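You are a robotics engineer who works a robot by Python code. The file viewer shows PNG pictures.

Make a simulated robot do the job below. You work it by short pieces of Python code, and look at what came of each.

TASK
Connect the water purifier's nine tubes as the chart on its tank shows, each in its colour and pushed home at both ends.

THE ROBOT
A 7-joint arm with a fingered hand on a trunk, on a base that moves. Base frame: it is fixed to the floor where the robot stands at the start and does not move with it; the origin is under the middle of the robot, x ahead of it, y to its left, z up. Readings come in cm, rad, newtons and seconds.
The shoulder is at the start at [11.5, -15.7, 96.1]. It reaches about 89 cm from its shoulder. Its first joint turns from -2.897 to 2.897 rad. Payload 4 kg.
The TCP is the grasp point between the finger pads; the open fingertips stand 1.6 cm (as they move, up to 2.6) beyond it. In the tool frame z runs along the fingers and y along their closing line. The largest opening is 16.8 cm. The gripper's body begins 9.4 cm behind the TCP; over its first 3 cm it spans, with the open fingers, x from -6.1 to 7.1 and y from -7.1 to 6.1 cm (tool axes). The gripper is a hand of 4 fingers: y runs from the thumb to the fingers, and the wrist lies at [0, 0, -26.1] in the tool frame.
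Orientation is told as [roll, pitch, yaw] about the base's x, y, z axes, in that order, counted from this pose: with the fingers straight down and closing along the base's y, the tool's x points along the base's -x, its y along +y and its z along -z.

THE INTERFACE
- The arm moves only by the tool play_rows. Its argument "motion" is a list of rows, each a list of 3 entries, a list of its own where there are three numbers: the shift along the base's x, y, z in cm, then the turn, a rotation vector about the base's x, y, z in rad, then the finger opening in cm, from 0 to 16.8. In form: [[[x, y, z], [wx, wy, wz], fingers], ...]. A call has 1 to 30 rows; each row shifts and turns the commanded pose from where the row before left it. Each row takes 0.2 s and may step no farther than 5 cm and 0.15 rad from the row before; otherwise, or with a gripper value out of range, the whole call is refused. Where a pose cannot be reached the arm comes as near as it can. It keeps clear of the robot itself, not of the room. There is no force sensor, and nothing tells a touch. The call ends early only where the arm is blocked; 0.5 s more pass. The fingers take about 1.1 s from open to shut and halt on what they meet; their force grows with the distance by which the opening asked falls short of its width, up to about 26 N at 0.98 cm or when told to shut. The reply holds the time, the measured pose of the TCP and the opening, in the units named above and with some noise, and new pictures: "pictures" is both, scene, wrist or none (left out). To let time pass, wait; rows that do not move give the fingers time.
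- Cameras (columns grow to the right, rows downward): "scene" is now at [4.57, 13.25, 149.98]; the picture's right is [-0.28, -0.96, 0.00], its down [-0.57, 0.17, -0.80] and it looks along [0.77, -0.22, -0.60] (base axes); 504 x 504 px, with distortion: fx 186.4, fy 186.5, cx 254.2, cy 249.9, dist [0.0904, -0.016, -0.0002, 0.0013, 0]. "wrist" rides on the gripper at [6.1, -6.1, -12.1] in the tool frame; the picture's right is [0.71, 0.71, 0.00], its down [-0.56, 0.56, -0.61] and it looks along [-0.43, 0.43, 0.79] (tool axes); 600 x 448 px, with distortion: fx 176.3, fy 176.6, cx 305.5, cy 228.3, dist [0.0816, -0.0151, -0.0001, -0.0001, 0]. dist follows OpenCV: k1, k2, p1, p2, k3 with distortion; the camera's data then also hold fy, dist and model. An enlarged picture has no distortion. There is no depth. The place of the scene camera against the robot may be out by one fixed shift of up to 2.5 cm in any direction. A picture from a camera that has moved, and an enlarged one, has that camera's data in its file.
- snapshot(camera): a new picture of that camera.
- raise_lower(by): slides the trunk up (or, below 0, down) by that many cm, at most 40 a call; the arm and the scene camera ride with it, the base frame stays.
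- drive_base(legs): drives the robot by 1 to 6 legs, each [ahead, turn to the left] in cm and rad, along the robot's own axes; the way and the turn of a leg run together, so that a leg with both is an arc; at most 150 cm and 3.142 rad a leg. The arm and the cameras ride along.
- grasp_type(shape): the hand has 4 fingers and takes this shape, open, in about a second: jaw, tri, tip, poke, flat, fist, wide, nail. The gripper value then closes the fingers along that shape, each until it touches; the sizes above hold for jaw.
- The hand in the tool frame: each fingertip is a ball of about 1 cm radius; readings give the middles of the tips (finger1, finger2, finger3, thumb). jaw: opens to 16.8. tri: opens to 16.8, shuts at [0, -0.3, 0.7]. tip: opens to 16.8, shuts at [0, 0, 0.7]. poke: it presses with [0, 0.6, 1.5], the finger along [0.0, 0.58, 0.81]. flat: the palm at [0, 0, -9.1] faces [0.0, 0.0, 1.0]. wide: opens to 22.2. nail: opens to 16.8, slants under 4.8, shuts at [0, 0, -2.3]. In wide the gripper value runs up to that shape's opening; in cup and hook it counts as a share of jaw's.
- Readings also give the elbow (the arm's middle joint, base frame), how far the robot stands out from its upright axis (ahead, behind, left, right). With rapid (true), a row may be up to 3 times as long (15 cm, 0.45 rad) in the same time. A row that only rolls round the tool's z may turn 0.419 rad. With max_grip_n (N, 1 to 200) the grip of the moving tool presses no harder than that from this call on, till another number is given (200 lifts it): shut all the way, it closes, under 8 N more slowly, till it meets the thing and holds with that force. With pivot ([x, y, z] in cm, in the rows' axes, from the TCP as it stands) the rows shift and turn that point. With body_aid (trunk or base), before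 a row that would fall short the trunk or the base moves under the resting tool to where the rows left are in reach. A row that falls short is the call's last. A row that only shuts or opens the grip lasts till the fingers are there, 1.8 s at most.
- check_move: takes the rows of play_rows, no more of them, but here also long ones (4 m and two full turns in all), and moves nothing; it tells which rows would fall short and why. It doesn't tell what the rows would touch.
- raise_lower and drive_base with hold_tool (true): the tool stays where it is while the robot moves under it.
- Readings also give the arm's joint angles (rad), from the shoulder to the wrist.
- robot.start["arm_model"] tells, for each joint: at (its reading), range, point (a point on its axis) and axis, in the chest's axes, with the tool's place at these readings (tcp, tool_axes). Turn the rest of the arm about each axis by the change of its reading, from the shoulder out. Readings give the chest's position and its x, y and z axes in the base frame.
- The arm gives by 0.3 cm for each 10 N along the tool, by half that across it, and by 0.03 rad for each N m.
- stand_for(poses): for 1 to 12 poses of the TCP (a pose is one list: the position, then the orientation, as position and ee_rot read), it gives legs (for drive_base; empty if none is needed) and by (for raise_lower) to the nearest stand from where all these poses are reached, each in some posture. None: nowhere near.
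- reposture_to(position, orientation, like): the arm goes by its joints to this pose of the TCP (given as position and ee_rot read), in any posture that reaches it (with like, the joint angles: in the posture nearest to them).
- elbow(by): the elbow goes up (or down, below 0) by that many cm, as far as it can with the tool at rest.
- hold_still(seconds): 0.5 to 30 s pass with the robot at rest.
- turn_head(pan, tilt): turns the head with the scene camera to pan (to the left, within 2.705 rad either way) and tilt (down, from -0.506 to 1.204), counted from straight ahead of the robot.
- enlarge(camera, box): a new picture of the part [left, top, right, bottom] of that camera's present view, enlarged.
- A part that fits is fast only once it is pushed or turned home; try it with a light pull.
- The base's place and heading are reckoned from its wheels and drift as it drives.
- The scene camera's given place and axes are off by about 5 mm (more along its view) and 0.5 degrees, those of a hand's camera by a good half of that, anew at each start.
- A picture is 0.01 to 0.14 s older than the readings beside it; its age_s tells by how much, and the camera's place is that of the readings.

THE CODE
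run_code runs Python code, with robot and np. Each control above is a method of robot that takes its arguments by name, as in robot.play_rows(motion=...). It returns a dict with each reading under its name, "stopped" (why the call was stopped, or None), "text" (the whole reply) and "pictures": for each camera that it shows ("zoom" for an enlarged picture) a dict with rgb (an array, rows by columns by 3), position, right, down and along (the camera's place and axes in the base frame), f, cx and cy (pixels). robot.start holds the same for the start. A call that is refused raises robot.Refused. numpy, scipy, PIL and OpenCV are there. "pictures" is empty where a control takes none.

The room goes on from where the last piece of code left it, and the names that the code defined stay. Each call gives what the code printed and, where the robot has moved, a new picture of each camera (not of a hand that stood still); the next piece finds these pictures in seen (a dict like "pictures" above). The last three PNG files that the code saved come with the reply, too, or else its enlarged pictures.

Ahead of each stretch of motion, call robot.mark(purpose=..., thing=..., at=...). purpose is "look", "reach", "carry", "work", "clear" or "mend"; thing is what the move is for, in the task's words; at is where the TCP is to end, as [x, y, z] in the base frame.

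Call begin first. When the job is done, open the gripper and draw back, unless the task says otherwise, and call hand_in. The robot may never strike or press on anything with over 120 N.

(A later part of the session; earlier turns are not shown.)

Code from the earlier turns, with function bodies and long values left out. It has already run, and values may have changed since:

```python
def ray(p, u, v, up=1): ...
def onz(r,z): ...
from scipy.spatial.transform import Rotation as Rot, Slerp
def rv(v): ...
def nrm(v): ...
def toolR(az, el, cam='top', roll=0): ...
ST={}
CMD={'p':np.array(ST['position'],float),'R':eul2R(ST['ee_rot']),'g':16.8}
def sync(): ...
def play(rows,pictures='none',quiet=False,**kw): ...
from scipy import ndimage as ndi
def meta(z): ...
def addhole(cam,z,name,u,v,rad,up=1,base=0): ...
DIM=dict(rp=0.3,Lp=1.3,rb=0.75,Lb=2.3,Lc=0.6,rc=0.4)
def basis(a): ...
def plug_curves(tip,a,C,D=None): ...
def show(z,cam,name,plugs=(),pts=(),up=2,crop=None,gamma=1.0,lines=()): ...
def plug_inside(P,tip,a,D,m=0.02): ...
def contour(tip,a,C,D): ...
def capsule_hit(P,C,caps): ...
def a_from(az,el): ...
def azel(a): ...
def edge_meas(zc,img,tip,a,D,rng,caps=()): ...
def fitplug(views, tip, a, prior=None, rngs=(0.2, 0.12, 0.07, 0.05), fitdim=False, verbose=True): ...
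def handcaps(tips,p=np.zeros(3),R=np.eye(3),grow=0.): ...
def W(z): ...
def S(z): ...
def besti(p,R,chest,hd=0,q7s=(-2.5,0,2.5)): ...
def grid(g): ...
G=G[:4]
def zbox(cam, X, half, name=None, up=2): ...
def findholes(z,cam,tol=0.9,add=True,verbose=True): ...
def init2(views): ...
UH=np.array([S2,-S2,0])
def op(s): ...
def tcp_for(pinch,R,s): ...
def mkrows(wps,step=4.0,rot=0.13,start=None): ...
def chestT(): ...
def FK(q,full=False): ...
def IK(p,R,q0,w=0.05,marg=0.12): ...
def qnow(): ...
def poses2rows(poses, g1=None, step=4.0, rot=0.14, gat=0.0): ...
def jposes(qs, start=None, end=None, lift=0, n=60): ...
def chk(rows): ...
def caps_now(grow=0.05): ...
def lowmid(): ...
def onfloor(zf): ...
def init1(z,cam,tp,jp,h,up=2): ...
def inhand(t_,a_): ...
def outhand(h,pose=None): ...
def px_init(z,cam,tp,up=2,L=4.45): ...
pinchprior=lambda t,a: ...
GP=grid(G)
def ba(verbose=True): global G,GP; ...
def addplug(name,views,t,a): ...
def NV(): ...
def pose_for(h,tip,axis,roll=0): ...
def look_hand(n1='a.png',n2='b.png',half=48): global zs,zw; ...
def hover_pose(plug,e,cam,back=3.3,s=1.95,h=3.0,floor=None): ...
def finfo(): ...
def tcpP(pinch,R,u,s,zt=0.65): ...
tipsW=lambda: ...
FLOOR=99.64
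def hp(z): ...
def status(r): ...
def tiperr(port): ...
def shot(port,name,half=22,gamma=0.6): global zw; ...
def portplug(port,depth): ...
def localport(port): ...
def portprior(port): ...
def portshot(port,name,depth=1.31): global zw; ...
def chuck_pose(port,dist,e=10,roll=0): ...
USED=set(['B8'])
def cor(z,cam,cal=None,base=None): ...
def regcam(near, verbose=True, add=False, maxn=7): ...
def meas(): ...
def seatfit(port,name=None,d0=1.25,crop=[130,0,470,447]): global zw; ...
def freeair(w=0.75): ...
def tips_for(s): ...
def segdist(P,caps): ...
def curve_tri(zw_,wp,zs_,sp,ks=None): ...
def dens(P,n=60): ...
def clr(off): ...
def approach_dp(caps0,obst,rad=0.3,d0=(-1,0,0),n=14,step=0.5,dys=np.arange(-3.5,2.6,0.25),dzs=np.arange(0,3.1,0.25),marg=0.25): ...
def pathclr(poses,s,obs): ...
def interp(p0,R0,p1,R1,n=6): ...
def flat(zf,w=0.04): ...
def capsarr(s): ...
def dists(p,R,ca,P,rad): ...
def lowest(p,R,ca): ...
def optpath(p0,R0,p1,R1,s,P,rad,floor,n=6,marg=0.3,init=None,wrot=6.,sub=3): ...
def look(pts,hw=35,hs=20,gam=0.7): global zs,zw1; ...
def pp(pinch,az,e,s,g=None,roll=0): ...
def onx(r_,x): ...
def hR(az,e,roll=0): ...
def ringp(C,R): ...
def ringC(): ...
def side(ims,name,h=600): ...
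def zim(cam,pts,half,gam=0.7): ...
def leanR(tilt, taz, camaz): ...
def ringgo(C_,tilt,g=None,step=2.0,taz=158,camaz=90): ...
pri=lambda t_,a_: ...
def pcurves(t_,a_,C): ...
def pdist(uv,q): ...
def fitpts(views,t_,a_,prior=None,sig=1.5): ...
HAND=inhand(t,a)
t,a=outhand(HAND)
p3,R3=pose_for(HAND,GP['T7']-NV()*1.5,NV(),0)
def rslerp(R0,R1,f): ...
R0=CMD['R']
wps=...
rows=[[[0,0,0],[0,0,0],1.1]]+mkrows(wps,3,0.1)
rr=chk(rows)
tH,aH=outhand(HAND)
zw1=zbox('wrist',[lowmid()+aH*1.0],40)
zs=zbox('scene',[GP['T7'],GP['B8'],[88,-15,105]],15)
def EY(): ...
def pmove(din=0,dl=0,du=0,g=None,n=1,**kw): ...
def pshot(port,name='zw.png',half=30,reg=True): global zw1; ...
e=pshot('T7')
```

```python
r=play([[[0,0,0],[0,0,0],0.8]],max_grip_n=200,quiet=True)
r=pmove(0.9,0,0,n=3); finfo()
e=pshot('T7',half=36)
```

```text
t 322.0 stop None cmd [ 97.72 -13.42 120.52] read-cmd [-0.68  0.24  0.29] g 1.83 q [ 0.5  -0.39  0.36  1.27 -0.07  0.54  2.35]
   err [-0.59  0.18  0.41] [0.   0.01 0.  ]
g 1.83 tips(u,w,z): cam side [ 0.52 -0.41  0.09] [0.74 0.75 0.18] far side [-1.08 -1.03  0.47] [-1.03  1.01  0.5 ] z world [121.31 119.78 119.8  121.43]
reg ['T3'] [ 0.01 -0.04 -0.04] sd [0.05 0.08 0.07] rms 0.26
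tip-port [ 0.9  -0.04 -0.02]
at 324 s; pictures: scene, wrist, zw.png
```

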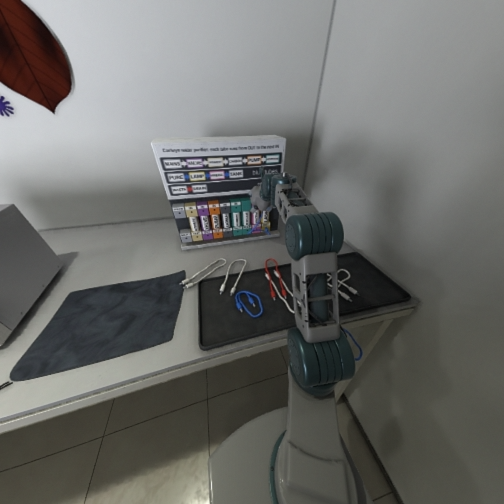

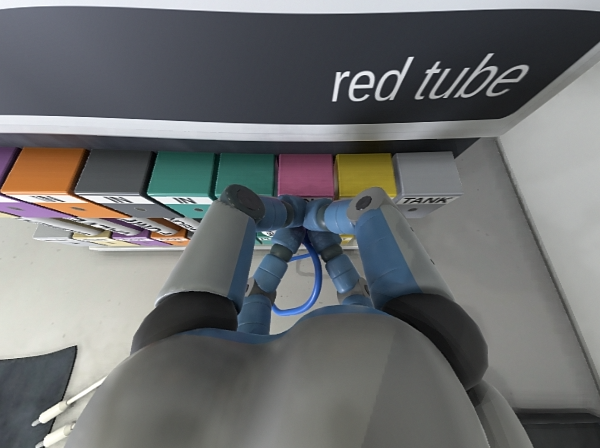

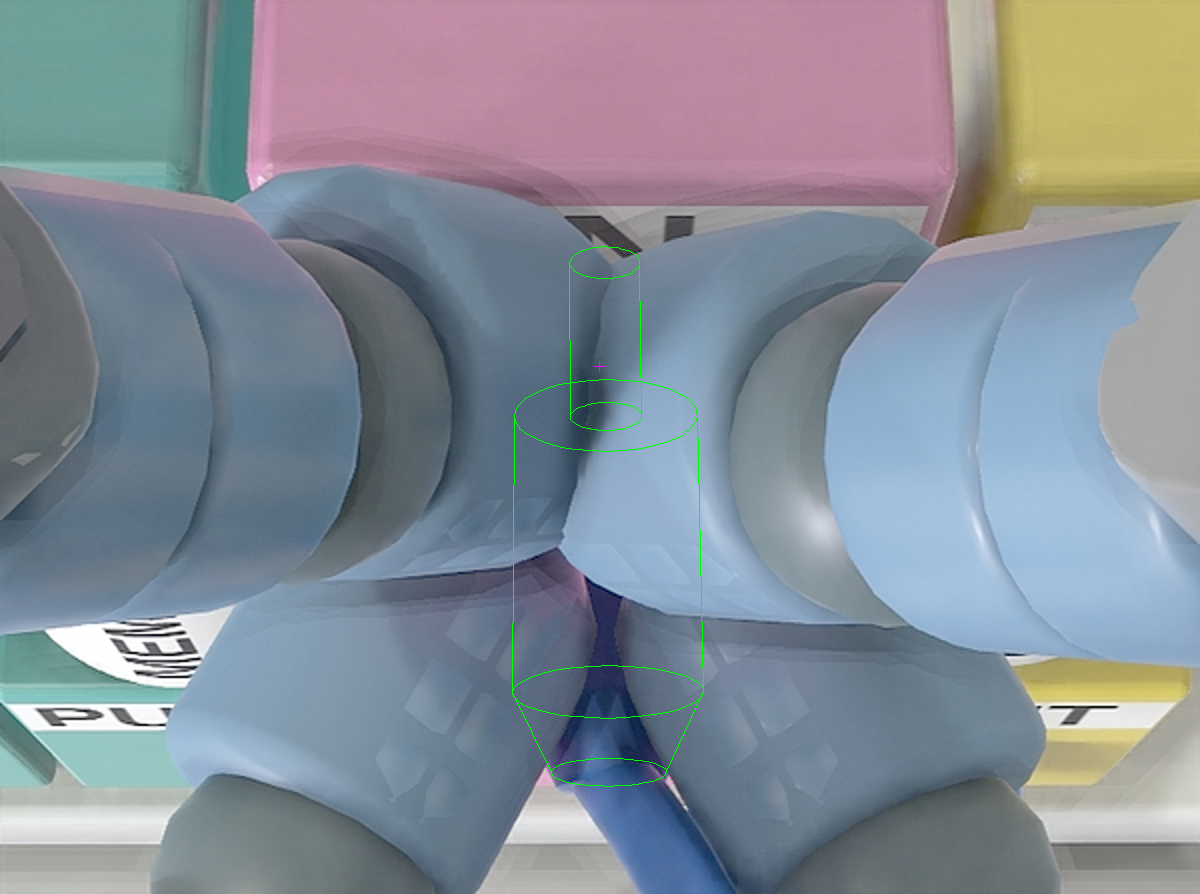

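```python
r=pmove(-0.5,0,0,quiet=True)
r=play([[[0,0,0],[0,0,0],2.2],[[0,0,0],[0,0,0],3.0],[[0,0,0],[0,0,0],3.8]]); finfo()
regcam('T7')
zw1=zbox('wrist',[GP['T7']-NV()*1.8],36)
t,a=fitplug([(zw1,'w',caps_now(0.1))],GP['T7']+NV()*0.6,nrm(NV()+[0,0,0.1]),prior=lambda t_,a_:np.cross(GP['T7']-t_,a_)/0.04)
print('depth',(t-GP['T7'])@NV())
show(zw1,'w','zw.png',[(t,a)],pts=[GP['T7']],gamma=0.55)
```

```text
t 328.5 stop None cmd [ 97.22 -13.41 120.52] read-cmd [0.06 0.23 0.35] g 4.21 q [ 0.5  -0.39  0.35  1.29 -0.07  0.52  2.34]
   err [0.11 0.19 0.49] [0. 0. 0.]
g 4.21 tips(u,w,z): cam side [ 2.66 -2.62  0.84] [2.77 2.74 0.94] far side [-1.94 -1.99  0.64] [-1.96  1.97  0.72] z world [122.77 119.06 118.98 122.79]
reg ['T3', 'T2'] [-0.03 -0.03 -0.1 ] sd [0.04 0.09 0.07] rms 0.45
fit tip [ 99.61 -13.42 119.27] az,el [-1.2 10.6] n [43] med 0.54 sd [0.02 0.01 0.05] [0.19 1.81] {}
depth 0.6222961679965612
at 329 s; pictures: scene, wrist, zw.png
```

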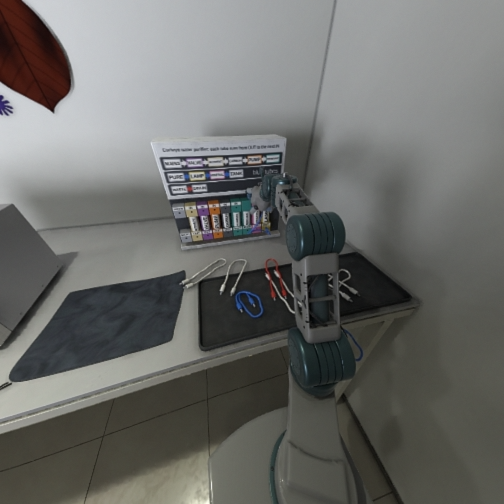

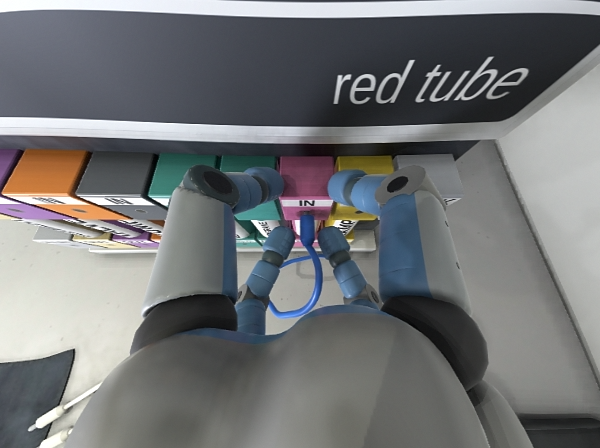

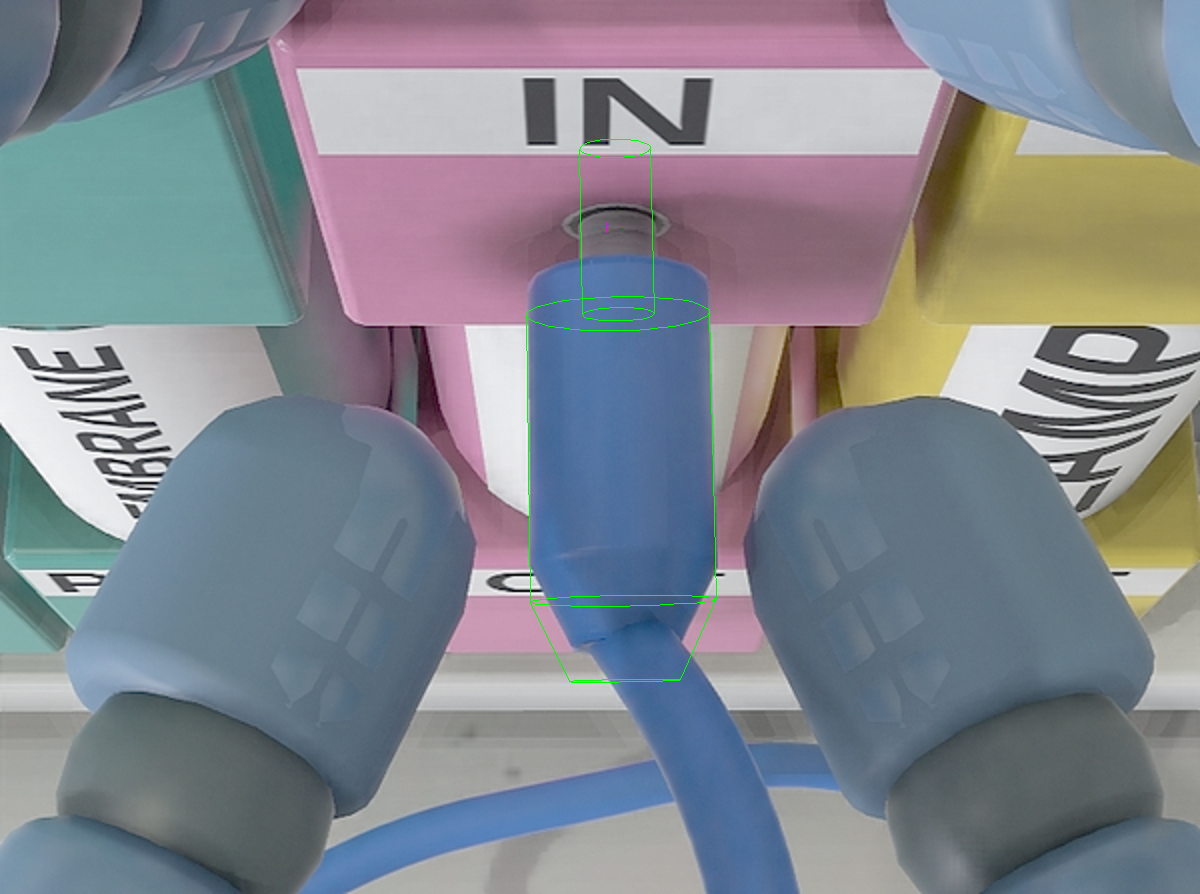

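```python
OFFS=np.array([-0.02,0.17,0.33])
pc,Rc=chuck_pose('T7',2.3,e=5); pc=pc-OFFS+[0,0,-0.15]
rows=mkrows([(pc,Rc,3.5)],2,0.12); rr=chk(rows); assert 'every row' in rr['text']
robot.mark(purpose='work',thing='blue tube, push the second plug home in MINERAL IN',at=[float(x) for x in pc])
r=play(rows); finfo()
regcam('T7')
zw1=zbox('wrist',[GP['T7']-NV()*1.8],40)
def plugin(port,z,d0=0.6,el0=5,ver=True):
    best=None
    for d_ in (d0-0.3,d0,d0+0.3):
        a0=a_from(G[3],np.radians(el0)); t_,a_=fitplug([(z,'w',caps_now(0.1))],GP[port]+a0*d_,a0,prior=lambda t_,a_:np.r_[np.cross(GP[port]-t_,a_)/0.04,(a_-a0)/0.12],verbose=False)
        zc=cor(z,'w'); img=ndi.gaussian_filter(z['rgb'].astype(float),(.7,.7,0)); m=edge_meas(zc,img,t_,a_,DIM,0.04,caps_now(0.1)); sc=sum(k[3] for k in m)
        if best is None or sc>best[0]: best=(sc,t_,a_)
    sc,t_,a_=best
    if ver: print(port,'depth',((t_-GP[port])@NV()).round(2),'az-rel,el',(np.degrees(azel(a_))-[np.degrees(G[3]),0]).round(1),'score',round(sc,1))
    return t_,a_
t,a=plugin('T7',zw1,0.9)
show(zw1,'w','zw.png',[(t,a)],pts=[GP['T7']],gamma=0.55)
def tipc(): return tipsW().mean(0)
d=tipc()-GP['T7']; print('ring in,left,up',d@NV(),d@EY(),d[2])
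```

```text
5 rows: every row is in reach
t 330.0 stop None cmd [ 96.06 -13.39 118.73] read-cmd [-0.06  0.14  0.46] g 3.66 q [ 0.61 -0.53  0.29  1.88 -0.06 -0.51  2.32]
   err [-0.09  0.13  0.37] [-0.  0.  0.]
g 3.66 tips(u,w,z): cam side [ 1.85 -1.81  0.55] [1.92 1.92 0.55] far side [-2.13 -2.18  0.7 ] [-2.08  2.04  0.68] z world [120.9  116.92 116.97 120.96]
reg ['T4', 'T3', 'T2', 'B2', 'B1'] [0.16 0.   0.09] sd [0.05 0.06 0.04] rms 0.56
T7 depth 0.92 az-rel,el [0.5 1.8] score 47.2
ring in,left,up -2.2439207035938527 -0.04194553206020898 -0.12241415849784687
at 330 s; pictures: scene, wrist, zw.png
```

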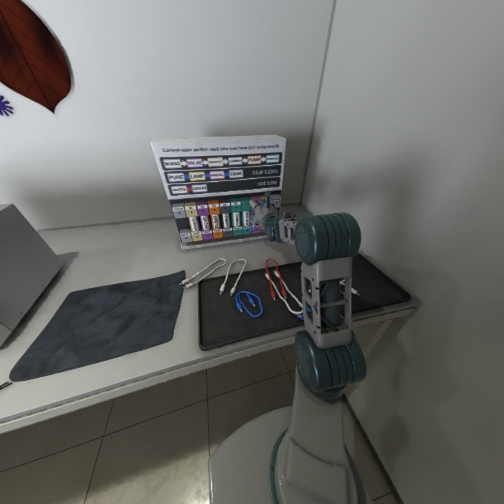

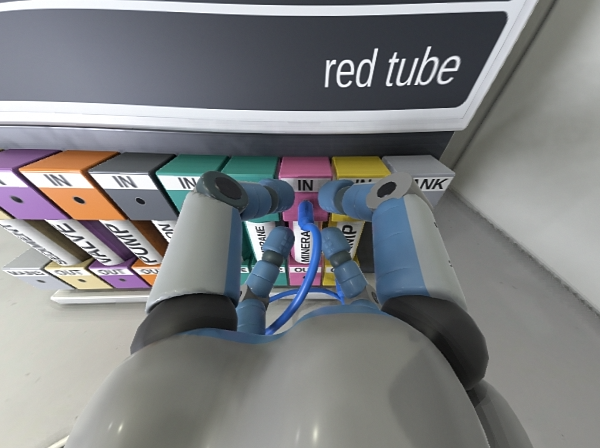

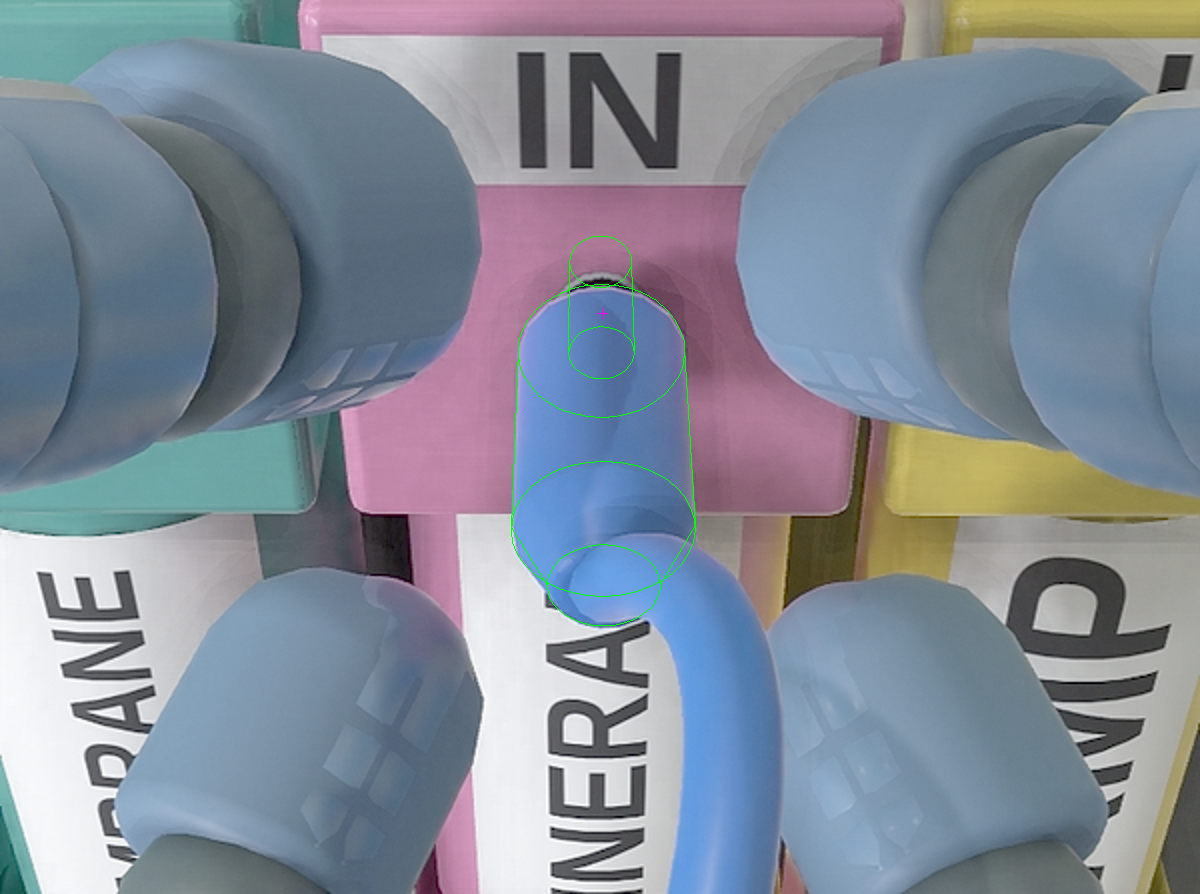

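```python
r=play([[[0,0,0.03],[0,0,0],2.6],[[0,0,0],[0,0,0],1.6],[[0,0,0],[0,0,0],0]],max_grip_n=200); finfo()
p0=np.array(r['position'])
for k in range(2):
    r=pmove(0.7,0,0,n=2,quiet=True); print('adv',((np.array(r['position'])-p0)@NV()).round(2),r['stopped'],ST['gripper_width'])
finfo()
zw1=zbox('wrist',[GP['T7']-NV()*1.8],40); show(zw1,'w','zw.png',gamma=0.55)
```

```text
t 331.9 stop None cmd [ 96.06 -13.39 118.76] read-cmd [0.08 0.24 0.35] g 1.82 q [ 0.61 -0.53  0.29  1.87 -0.06 -0.51  2.32]
   err [0.06 0.04 0.23] [-0.  0.  0.]
g 1.82 tips(u,w,z): cam side [ 0.95 -0.88  0.33] [0.93 0.95 0.45] far side [-0.87 -0.98  0.4 ] [-0.92  0.96  0.37] z world [119.92 118.09 118.04 119.88]
adv 0.06 None 1.8
adv 0.58 None 1.86
g 1.86 tips(u,w,z): cam side [ 0.83 -0.88  0.39] [0.93 0.95 0.45] far side [-0.87 -0.98  0.4 ] [-0.87  0.98  0.38] z world [119.88 118.18 118.18 119.97]
at 333 s; pictures: scene, wrist, zw.png
```

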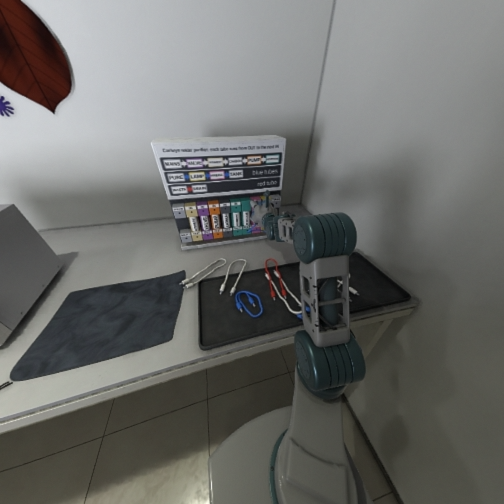

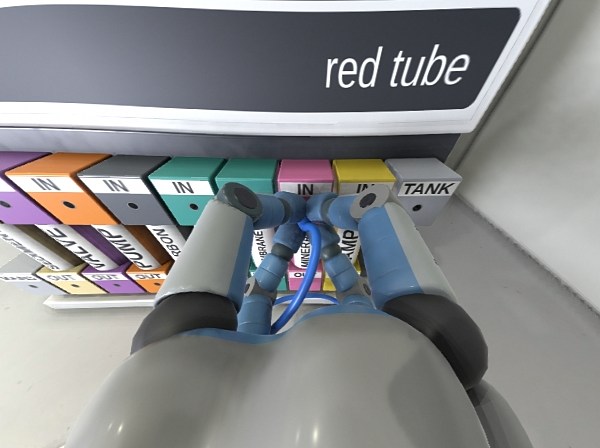

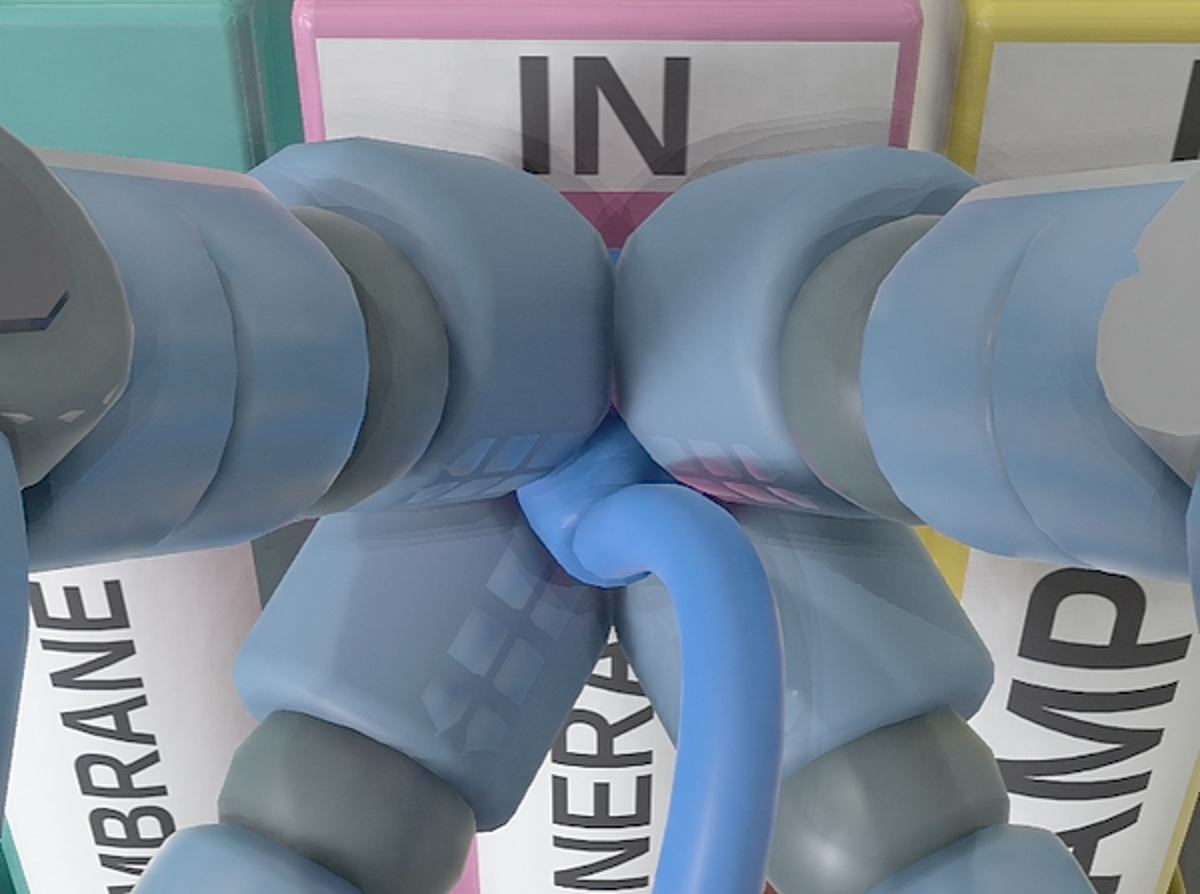

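```python
r=pmove(0.3,0,0,quiet=True); print('adv',((np.array(r['position'])-p0)@NV()).round(2))
robot.mark(purpose='clear',thing='blue tube, second plug',at=[float(x) for x in CMD['p']-NV()*3])
r=pmove(-1.15,0,0,n=2,quiet=True)
r=play([[[0,0,0],[0,0,0],2.6],[(-NV()*0.6).tolist(),[0,0,0],3.8],[(-NV()*1.2).tolist(),[0,0,0],3.8]])
USED.add('T7'); regcam('T7'); d=seatfit('T7','zw.png')
```

```text
adv 0.6
t 336.1 stop None cmd [ 94.81 -13.34 118.76] read-cmd [-0.05  0.2   0.47] g 3.83 q [ 0.62 -0.54  0.25  1.94 -0.06 -0.54  2.32]
   err [0.09 0.22 0.24] [-0. -0.  0.]
reg ['T4', 'T3', 'T2', 'B2', 'B1', 'B0'] [0.05 0.01 0.1 ] sd [0.05 0.06 0.04] rms 0.5
T7 depth 1.62 gap -0.31
at 336 s; pictures: scene, wrist, zw.png
```

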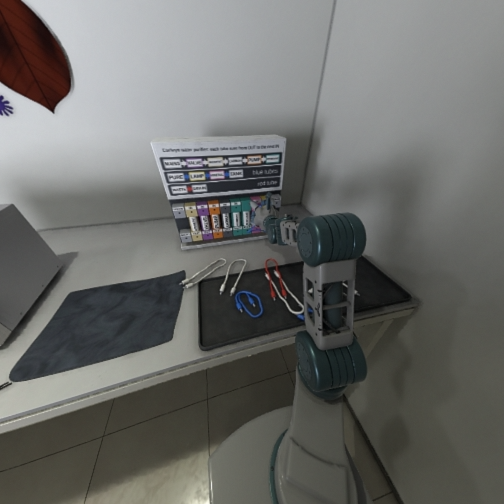

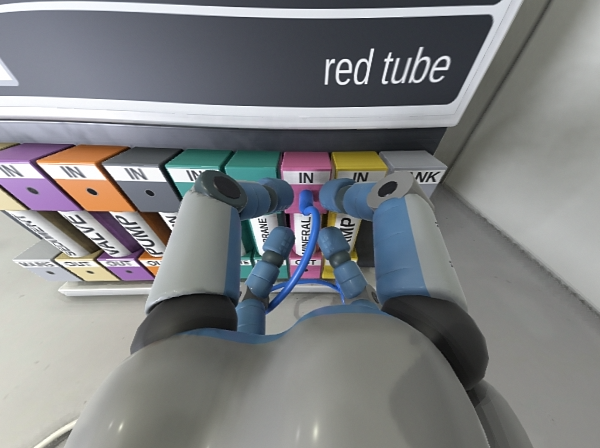

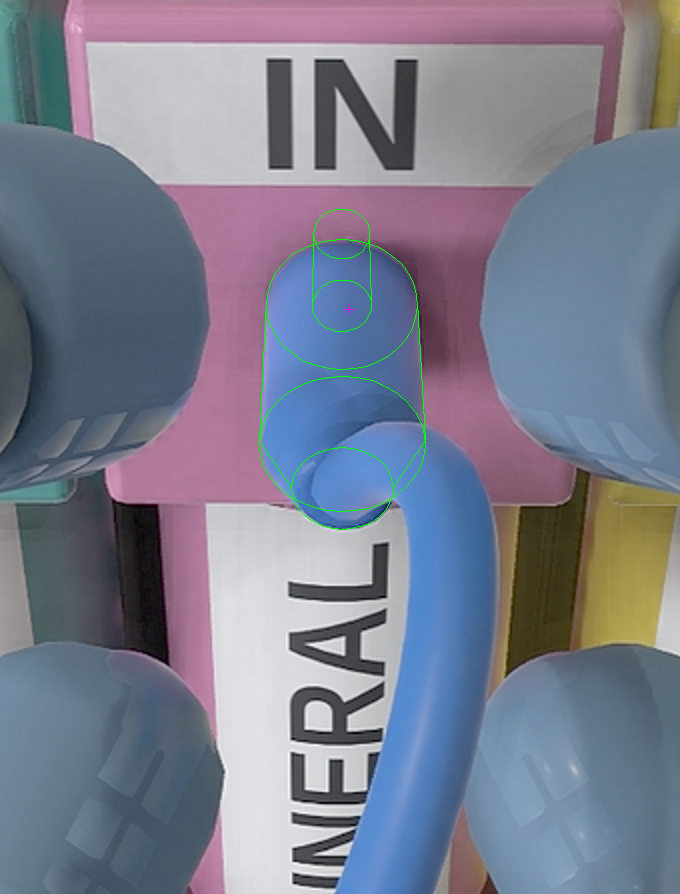

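```python
zs=zbox('scene',[[50,-4,100],[68,8,100]],6); show(zs,'s','zs.png',gamma=0.6)
z2=zbox('scene',[[64,5,100],[90,28,100]],6); show(z2,'s','zs2.png',gamma=0.7)
```

```text
at 336 s; pictures: zs.png, zs2.png
```

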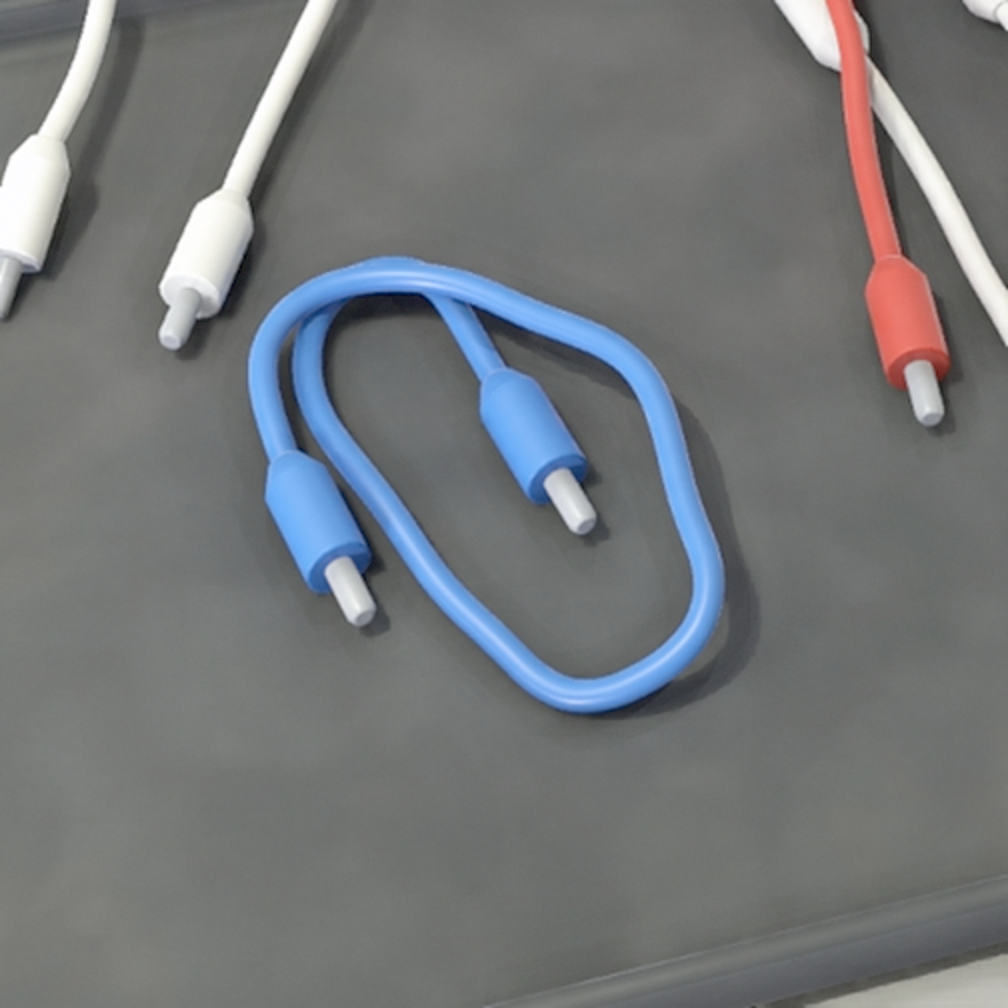

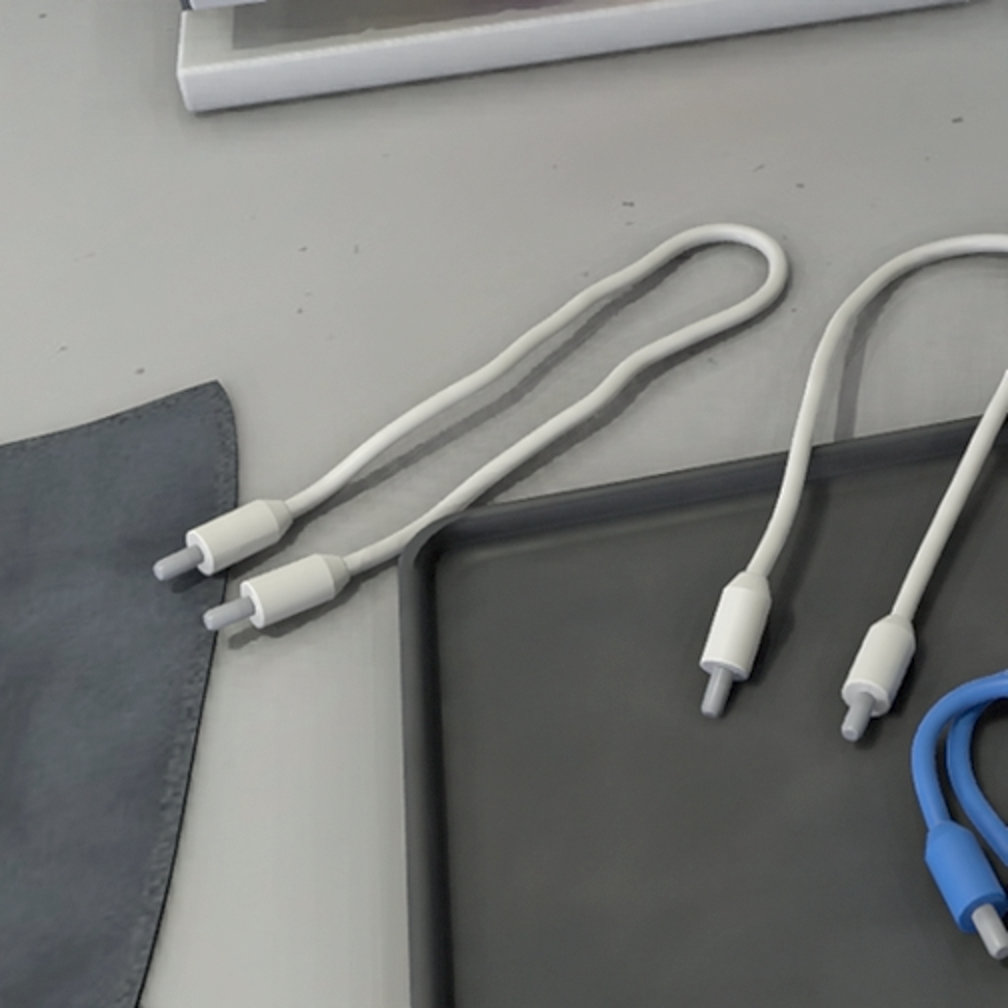

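```python
t,a=init1(zs,'s',(582,522),(497,378),FLOOR+0.7); t,a=fitplug([(zs,'s')],t,a,prior=flat(FLOOR)); PL=(t,a)
t2,a2=init1(zs,'s',(362,615),(285,460),FLOOR+0.7); t2,a2=fitplug([(zs,'s')],t2,a2,prior=flat(FLOOR))
def onfl(z,cam,px,h): return np.array([onz(ray(cor(z,cam),*p_[:2],2),p_[2] if len(p_)>2 else h) for p_ in px])
OB=dens(onfl(zs,'s',[(400,285),(340,305),(310,350),(325,425),(390,515),(450,600),(540,680),(590,695),(660,670),(707,590),(688,510),(660,410),(620,355,100.6),(540,320,100.7),(440,280,100.8),(380,275,100.8),(300,305,100.6),(265,370,100.4),(285,460,100.3)],FLOOR+0.35),100)
az=np.degrees(azel(a)[0])
for e_ in (40,45,50,55):
    R=toolR(az,e_); pin=t-a*3.15; pin[2]=FLOOR+0.96; p=tcpP(pin,R,R@UH,1.8)
    print(e_,IK(p,R,[0.4,0.1,0.3,1.6,0,1.8,-0.8]),dists(p,R,capsarr(1.8),OB,0.3).min().round(2),lowest(p,R,capsarr(1.8)).round(2))
show(zs,'s','zs.png',[PL,(t2,a2)],gamma=0.6,lines=[OB])
```

```text
fit tip [ 57.28   0.07 100.34] az,el [-169.5    0. ] n [93] med 0.38 sd [0.04 0.02 0.06] [0.3  0.62] {}
fit tip [ 56.47   4.87 100.34] az,el [-170.2    0.1] n [93] med 0.46 sd [0.04 0.01 0.06] [0.27 0.59] {}
40 (array([ 0.09, -0.19,  0.56,  1.56, -0.21,  1.9 , -0.65]), 0.0) -1.22 99.6
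45 (array([ 0.14, -0.26,  0.48,  1.62, -0.19,  1.83, -0.65]), 0.0) -1.15 99.59
50 (array([ 0.2 , -0.36,  0.41,  1.68, -0.12,  1.75, -0.69]), 0.0) -1.09 99.59
55 (array([ 0.23, -0.41,  0.32,  1.76, -0.04,  1.67, -0.75]), 0.0) -1.03 99.59
at 336 s; pictures: zs.png
```

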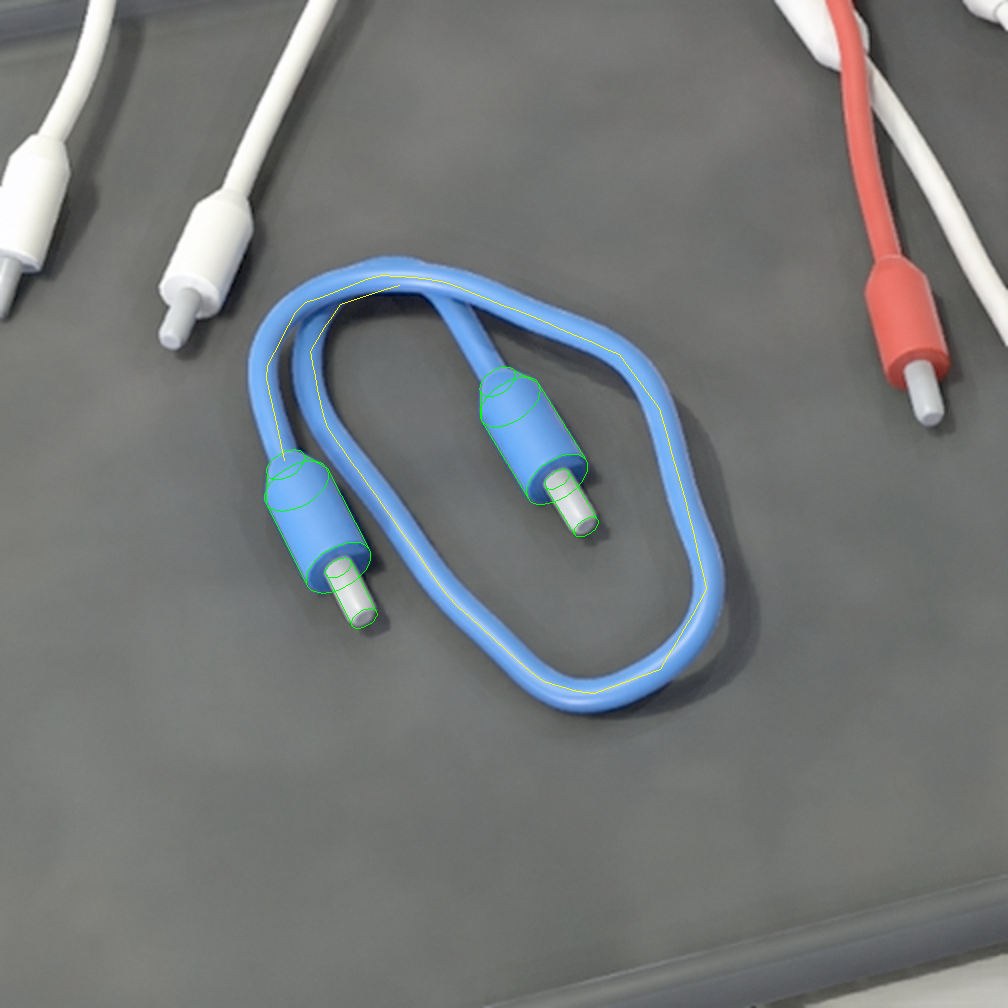

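```python
def travel(p1,R1,qg,g1,via=(),lift=0,step=4.5,rot=0.145,gat=0.,show_=True):
    # joint-space path from the present pose through via poses [(p,R)] to (p1,R1); qg = guess of the end joints
    q0=qnow(); q1,er=IK(p1,R1,qg); qs=[q0]
    for k,(p_,R_) in enumerate(via):
        f=(k+1)/(len(via)+1); qv,e_=IK(p_,R_,qs[-1] if k==0 else q0*(1-f)+q1*f); qs.append(qv)
        if e_>0.2: print('via',k,'err',e_)
    qs.append(q1); poses=jposes(qs,end=(p1,R1),lift=lift,n=80); rows=poses2rows(poses,g1,step=step,rot=rot,gat=gat)
    if show_: print('q1',q1,er); print(np.array([p_ for p_,R_ in poses[::10]]).round(1).tolist())
    rr=chk(rows); return rows,poses,'every row' in rr['text']
def run(rows,**kw):
    r=play(rows,**kw)
    if 'out of reach' in r['text']: print('SHORT',r['text'].split('out of reach')[1][:200]); sync()
    return r
OFFS=np.array([0.,0.15,0.2])
e_=50; pin=t-a*3.15; pin[2]=FLOOR+0.96
ph,Rh,_=pp(pin+[0,0,3.0],az,e_,1.8)
rows,poses,ok=travel(ph,Rh,[0.4,-0.3,0.3,1.7,-0.1,1.8,-0.7],3.1,via=[(np.array([86.,-12.5,120.]),toolR(-2,14))],lift=3)
```

```text
q1 [ 0.15 -0.27  0.36  1.65 -0.16  1.83 -0.68] 0.0
[[94.8, -13.3, 118.8], [85.7, -12.6, 119.5], [82.2, -12.0, 113.2], [77.2, -10.8, 108.2], [71.5, -9.1, 104.7], [66.2, -7.1, 103.1], [62.0, -4.8, 103.0], [59.7, -2.2, 103.9]]
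31 rows: every row is in reach
at 336 s; pictures: scene, wrist
```

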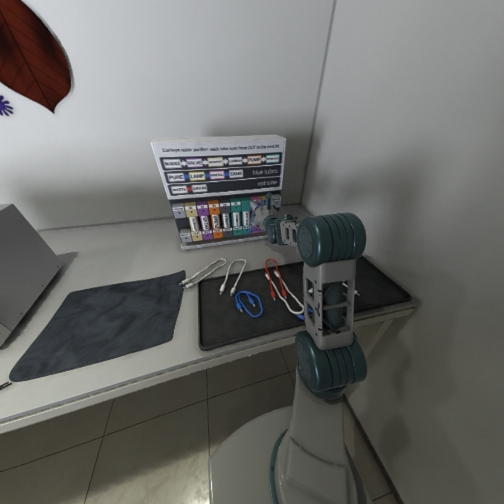

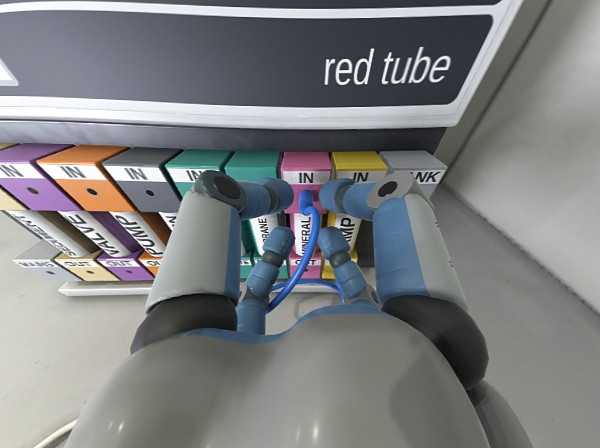

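```python
def travel(p1,R1,qg,g1,via=(),lift=0,skew=1.,step=4.5,rot=0.145,gat=0.,show_=True):
    q0=qnow(); q1,er=IK(p1,R1,qg); qs=[q0]
    for k,(p_,R_) in enumerate(via):
        f=(k+1)/(len(via)+1); qv,e_=IK(p_,R_,qs[-1] if k==0 else q0*(1-f)+q1*f); qs.append(qv)
        if e_>0.2: print('via',k,'err',e_)
    qs.append(q1); poses=jposes(qs,end=(p1,R1),n=81)
    poses=[(p_+[0,0,lift*np.sin(np.pi*(k/80)**skew)],R_) for k,(p_,R_) in enumerate(poses)]
    rows=poses2rows(poses,g1,step=step,rot=rot,gat=gat)
    if show_: print('q1',q1,er); print(np.array([p_ for p_,R_ in poses[::10]]).round(1).tolist()); print('lowest',[round(float(lowest(p_,R_,capsarr(1.8))),1) for p_,R_ in poses[::10]])
    rr=chk(rows); return rows,poses,'every row' in rr['text']
rows,poses,ok=travel(ph,Rh,[0.4,-0.3,0.3,1.7,-0.1,1.8,-0.7],3.1,via=[(np.array([86.,-12.5,120.]),toolR(-2,14))],lift=7,skew=1.7)
assert ok and min(lowest(p_,R_,capsarr(1.8)) for p_,R_ in poses)>102.3
robot.mark(purpose='reach',thing='second blue tube, first plug',at=[float(x) for x in ph])
r=run(rows)
def hovershot(PL,floor,half=45,lines=(),pri=None):
    global zw1
    t,a=PL; zw1=zbox('wrist',[t,t-a*4.1],half)
    t,a=fitplug([(zw1,'w',caps_now(0.1))],t,a,prior=pri or flat(floor),rngs=(.35,.2,.12,.07,.05))
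    d=lowmid()-t; l=nrm(np.cross([0,0,1],a)); print('back %.2f left %.2f up %.2f'%(-d@a,d@l,d@np.cross(a,l)))
    show(zw1,'w','zw.png',[(t,a)],gamma=0.6,lines=lines); return t,a
PL=hovershot(PL,FLOOR,lines=[OB])
```

```text
q1 [ 0.15 -0.27  0.36  1.65 -0.16  1.83 -0.68] 0.0
[[94.8, -13.3, 118.8], [85.7, -12.7, 119.1], [82.3, -12.1, 113.3], [77.4, -10.9, 109.5], [71.8, -9.2, 107.6], [66.5, -7.2, 107.3], [62.3, -4.9, 107.4], [59.8, -2.5, 106.8], [59.4, 0.3, 105.1]]
lowest [113.7, 115.1, 110.3, 106.6, 105.1, 105.4, 105.3, 104.1, 102.4]
31 rows: every row is in reach
t 343.2 stop None cmd [ 59.43   0.31 105.05] read-cmd [-0.13  0.17  0.34] g 3.12 q [-0.23  0.35  0.4   1.6  -0.69  1.89 -0.36]
   err [-0.06  0.14  0.21] [-0.    0.01  0.  ]
fit tip [ 57.41   0.05 100.36] az,el [-169.5    0.4] n [74] med 0.29 sd [0.01 0.01 0.07] [0.22 0.99] {}
back 2.88 left -0.07 up 3.27
at 343 s; pictures: scene, wrist, zw.png
```

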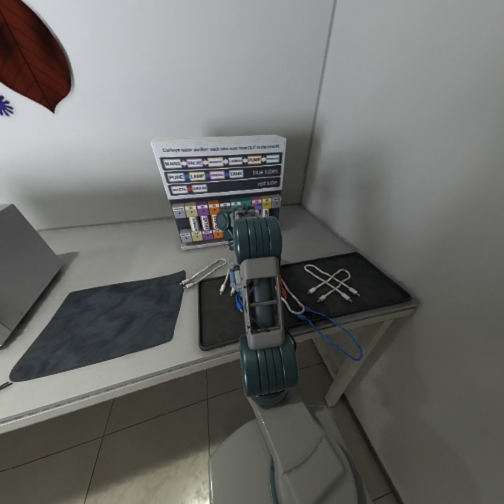

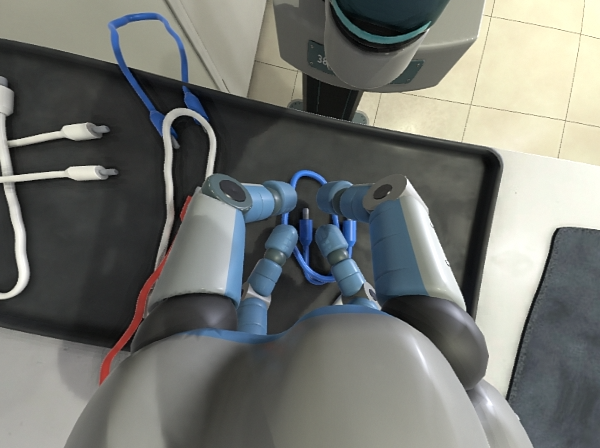

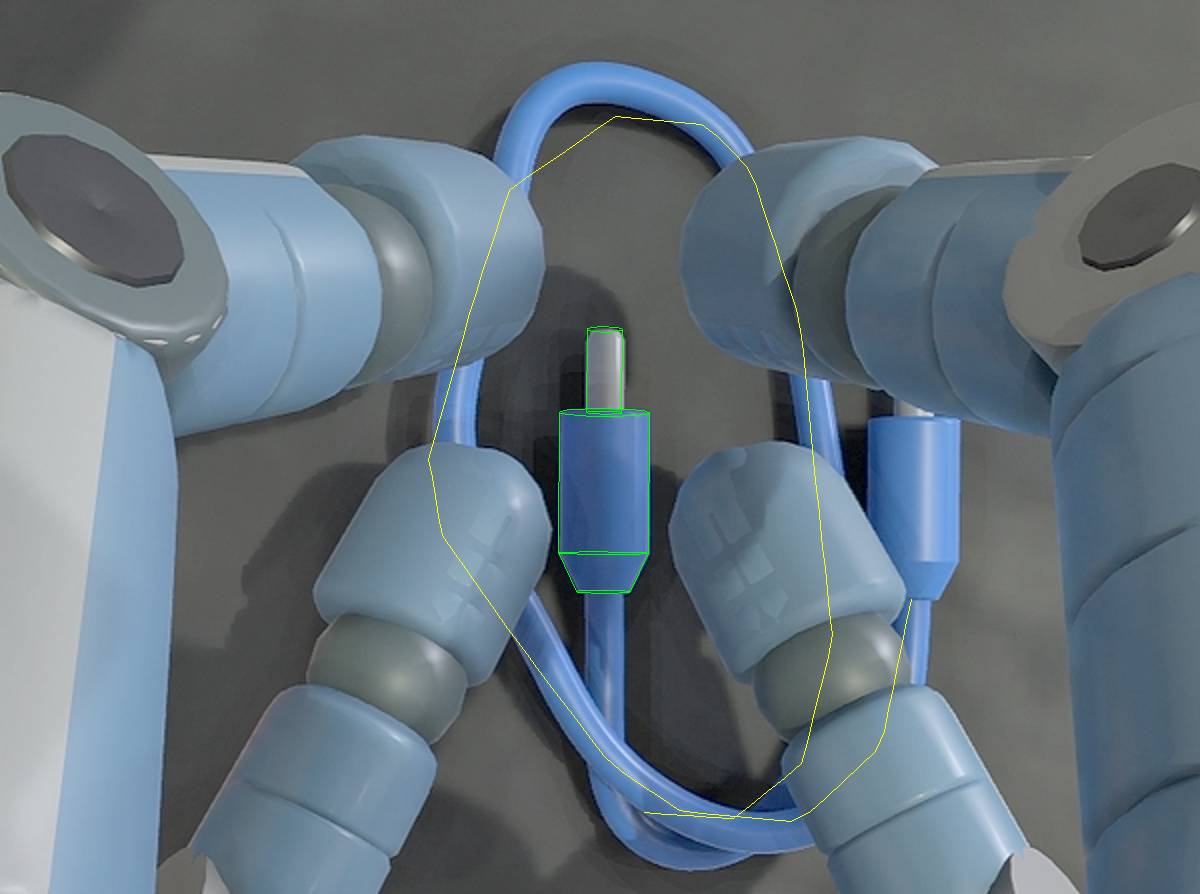

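```python
t,a=PL; az=np.degrees(azel(a)[0]); ah=nrm(a*[1,1,0]); l=np.cross([0,0,1],ah); OFFS=meas()[0]-CMD['p']; OFFS=np.array([-0.08,0.15,0.25])
def pinchpt(back,h,left=0,floor=FLOOR): 
    P_=t-ah*back+l*left; P_[2]=floor+h; return P_
wps=[pp(pinchpt(1.7,2.4,-0.15),az,50,1.63,2.7),pp(pinchpt(1.6,0.85,-0.15),az,50,1.63,2.7),pp(pinchpt(3.15,0.8,0),az,50,1.63,2.7)]
rows=mkrows(wps,0.9,0.1); rr=chk(rows); assert 'every row' in rr['text']
robot.mark(purpose='reach',thing='second blue tube, first plug',at=[float(x) for x in wps[-1][0]])
r=run(rows); finfo()
PL=hovershot(PL,FLOOR)
```

```text
7 rows: every row is in reach
t 345.0 stop None cmd [ 59.77   0.33 101.74] read-cmd [-0.38  0.1   0.37] g 2.67 q [-0.1   0.19  0.48  1.63 -0.92  1.8  -0.1 ]
   err [-0.29  0.22  0.38] [-0.    0.01  0.  ]
g 2.67 tips(u,w,z): cam side [ 1.65 -1.62  0.69] [1.61 1.68 0.63] far side [-1.5  -1.54  0.61] [-1.54  1.54  0.55] z world [102.65 100.67 100.7  102.67]
fit tip [ 57.47   0.24 100.76] az,el [-170.3    6.7] n [67] med 0.29 sd [0.01 0.01 0.05] [0.21 0.52] {}
back 2.82 left 0.03 up 0.26
at 345 s; pictures: scene, wrist, zw.png
```

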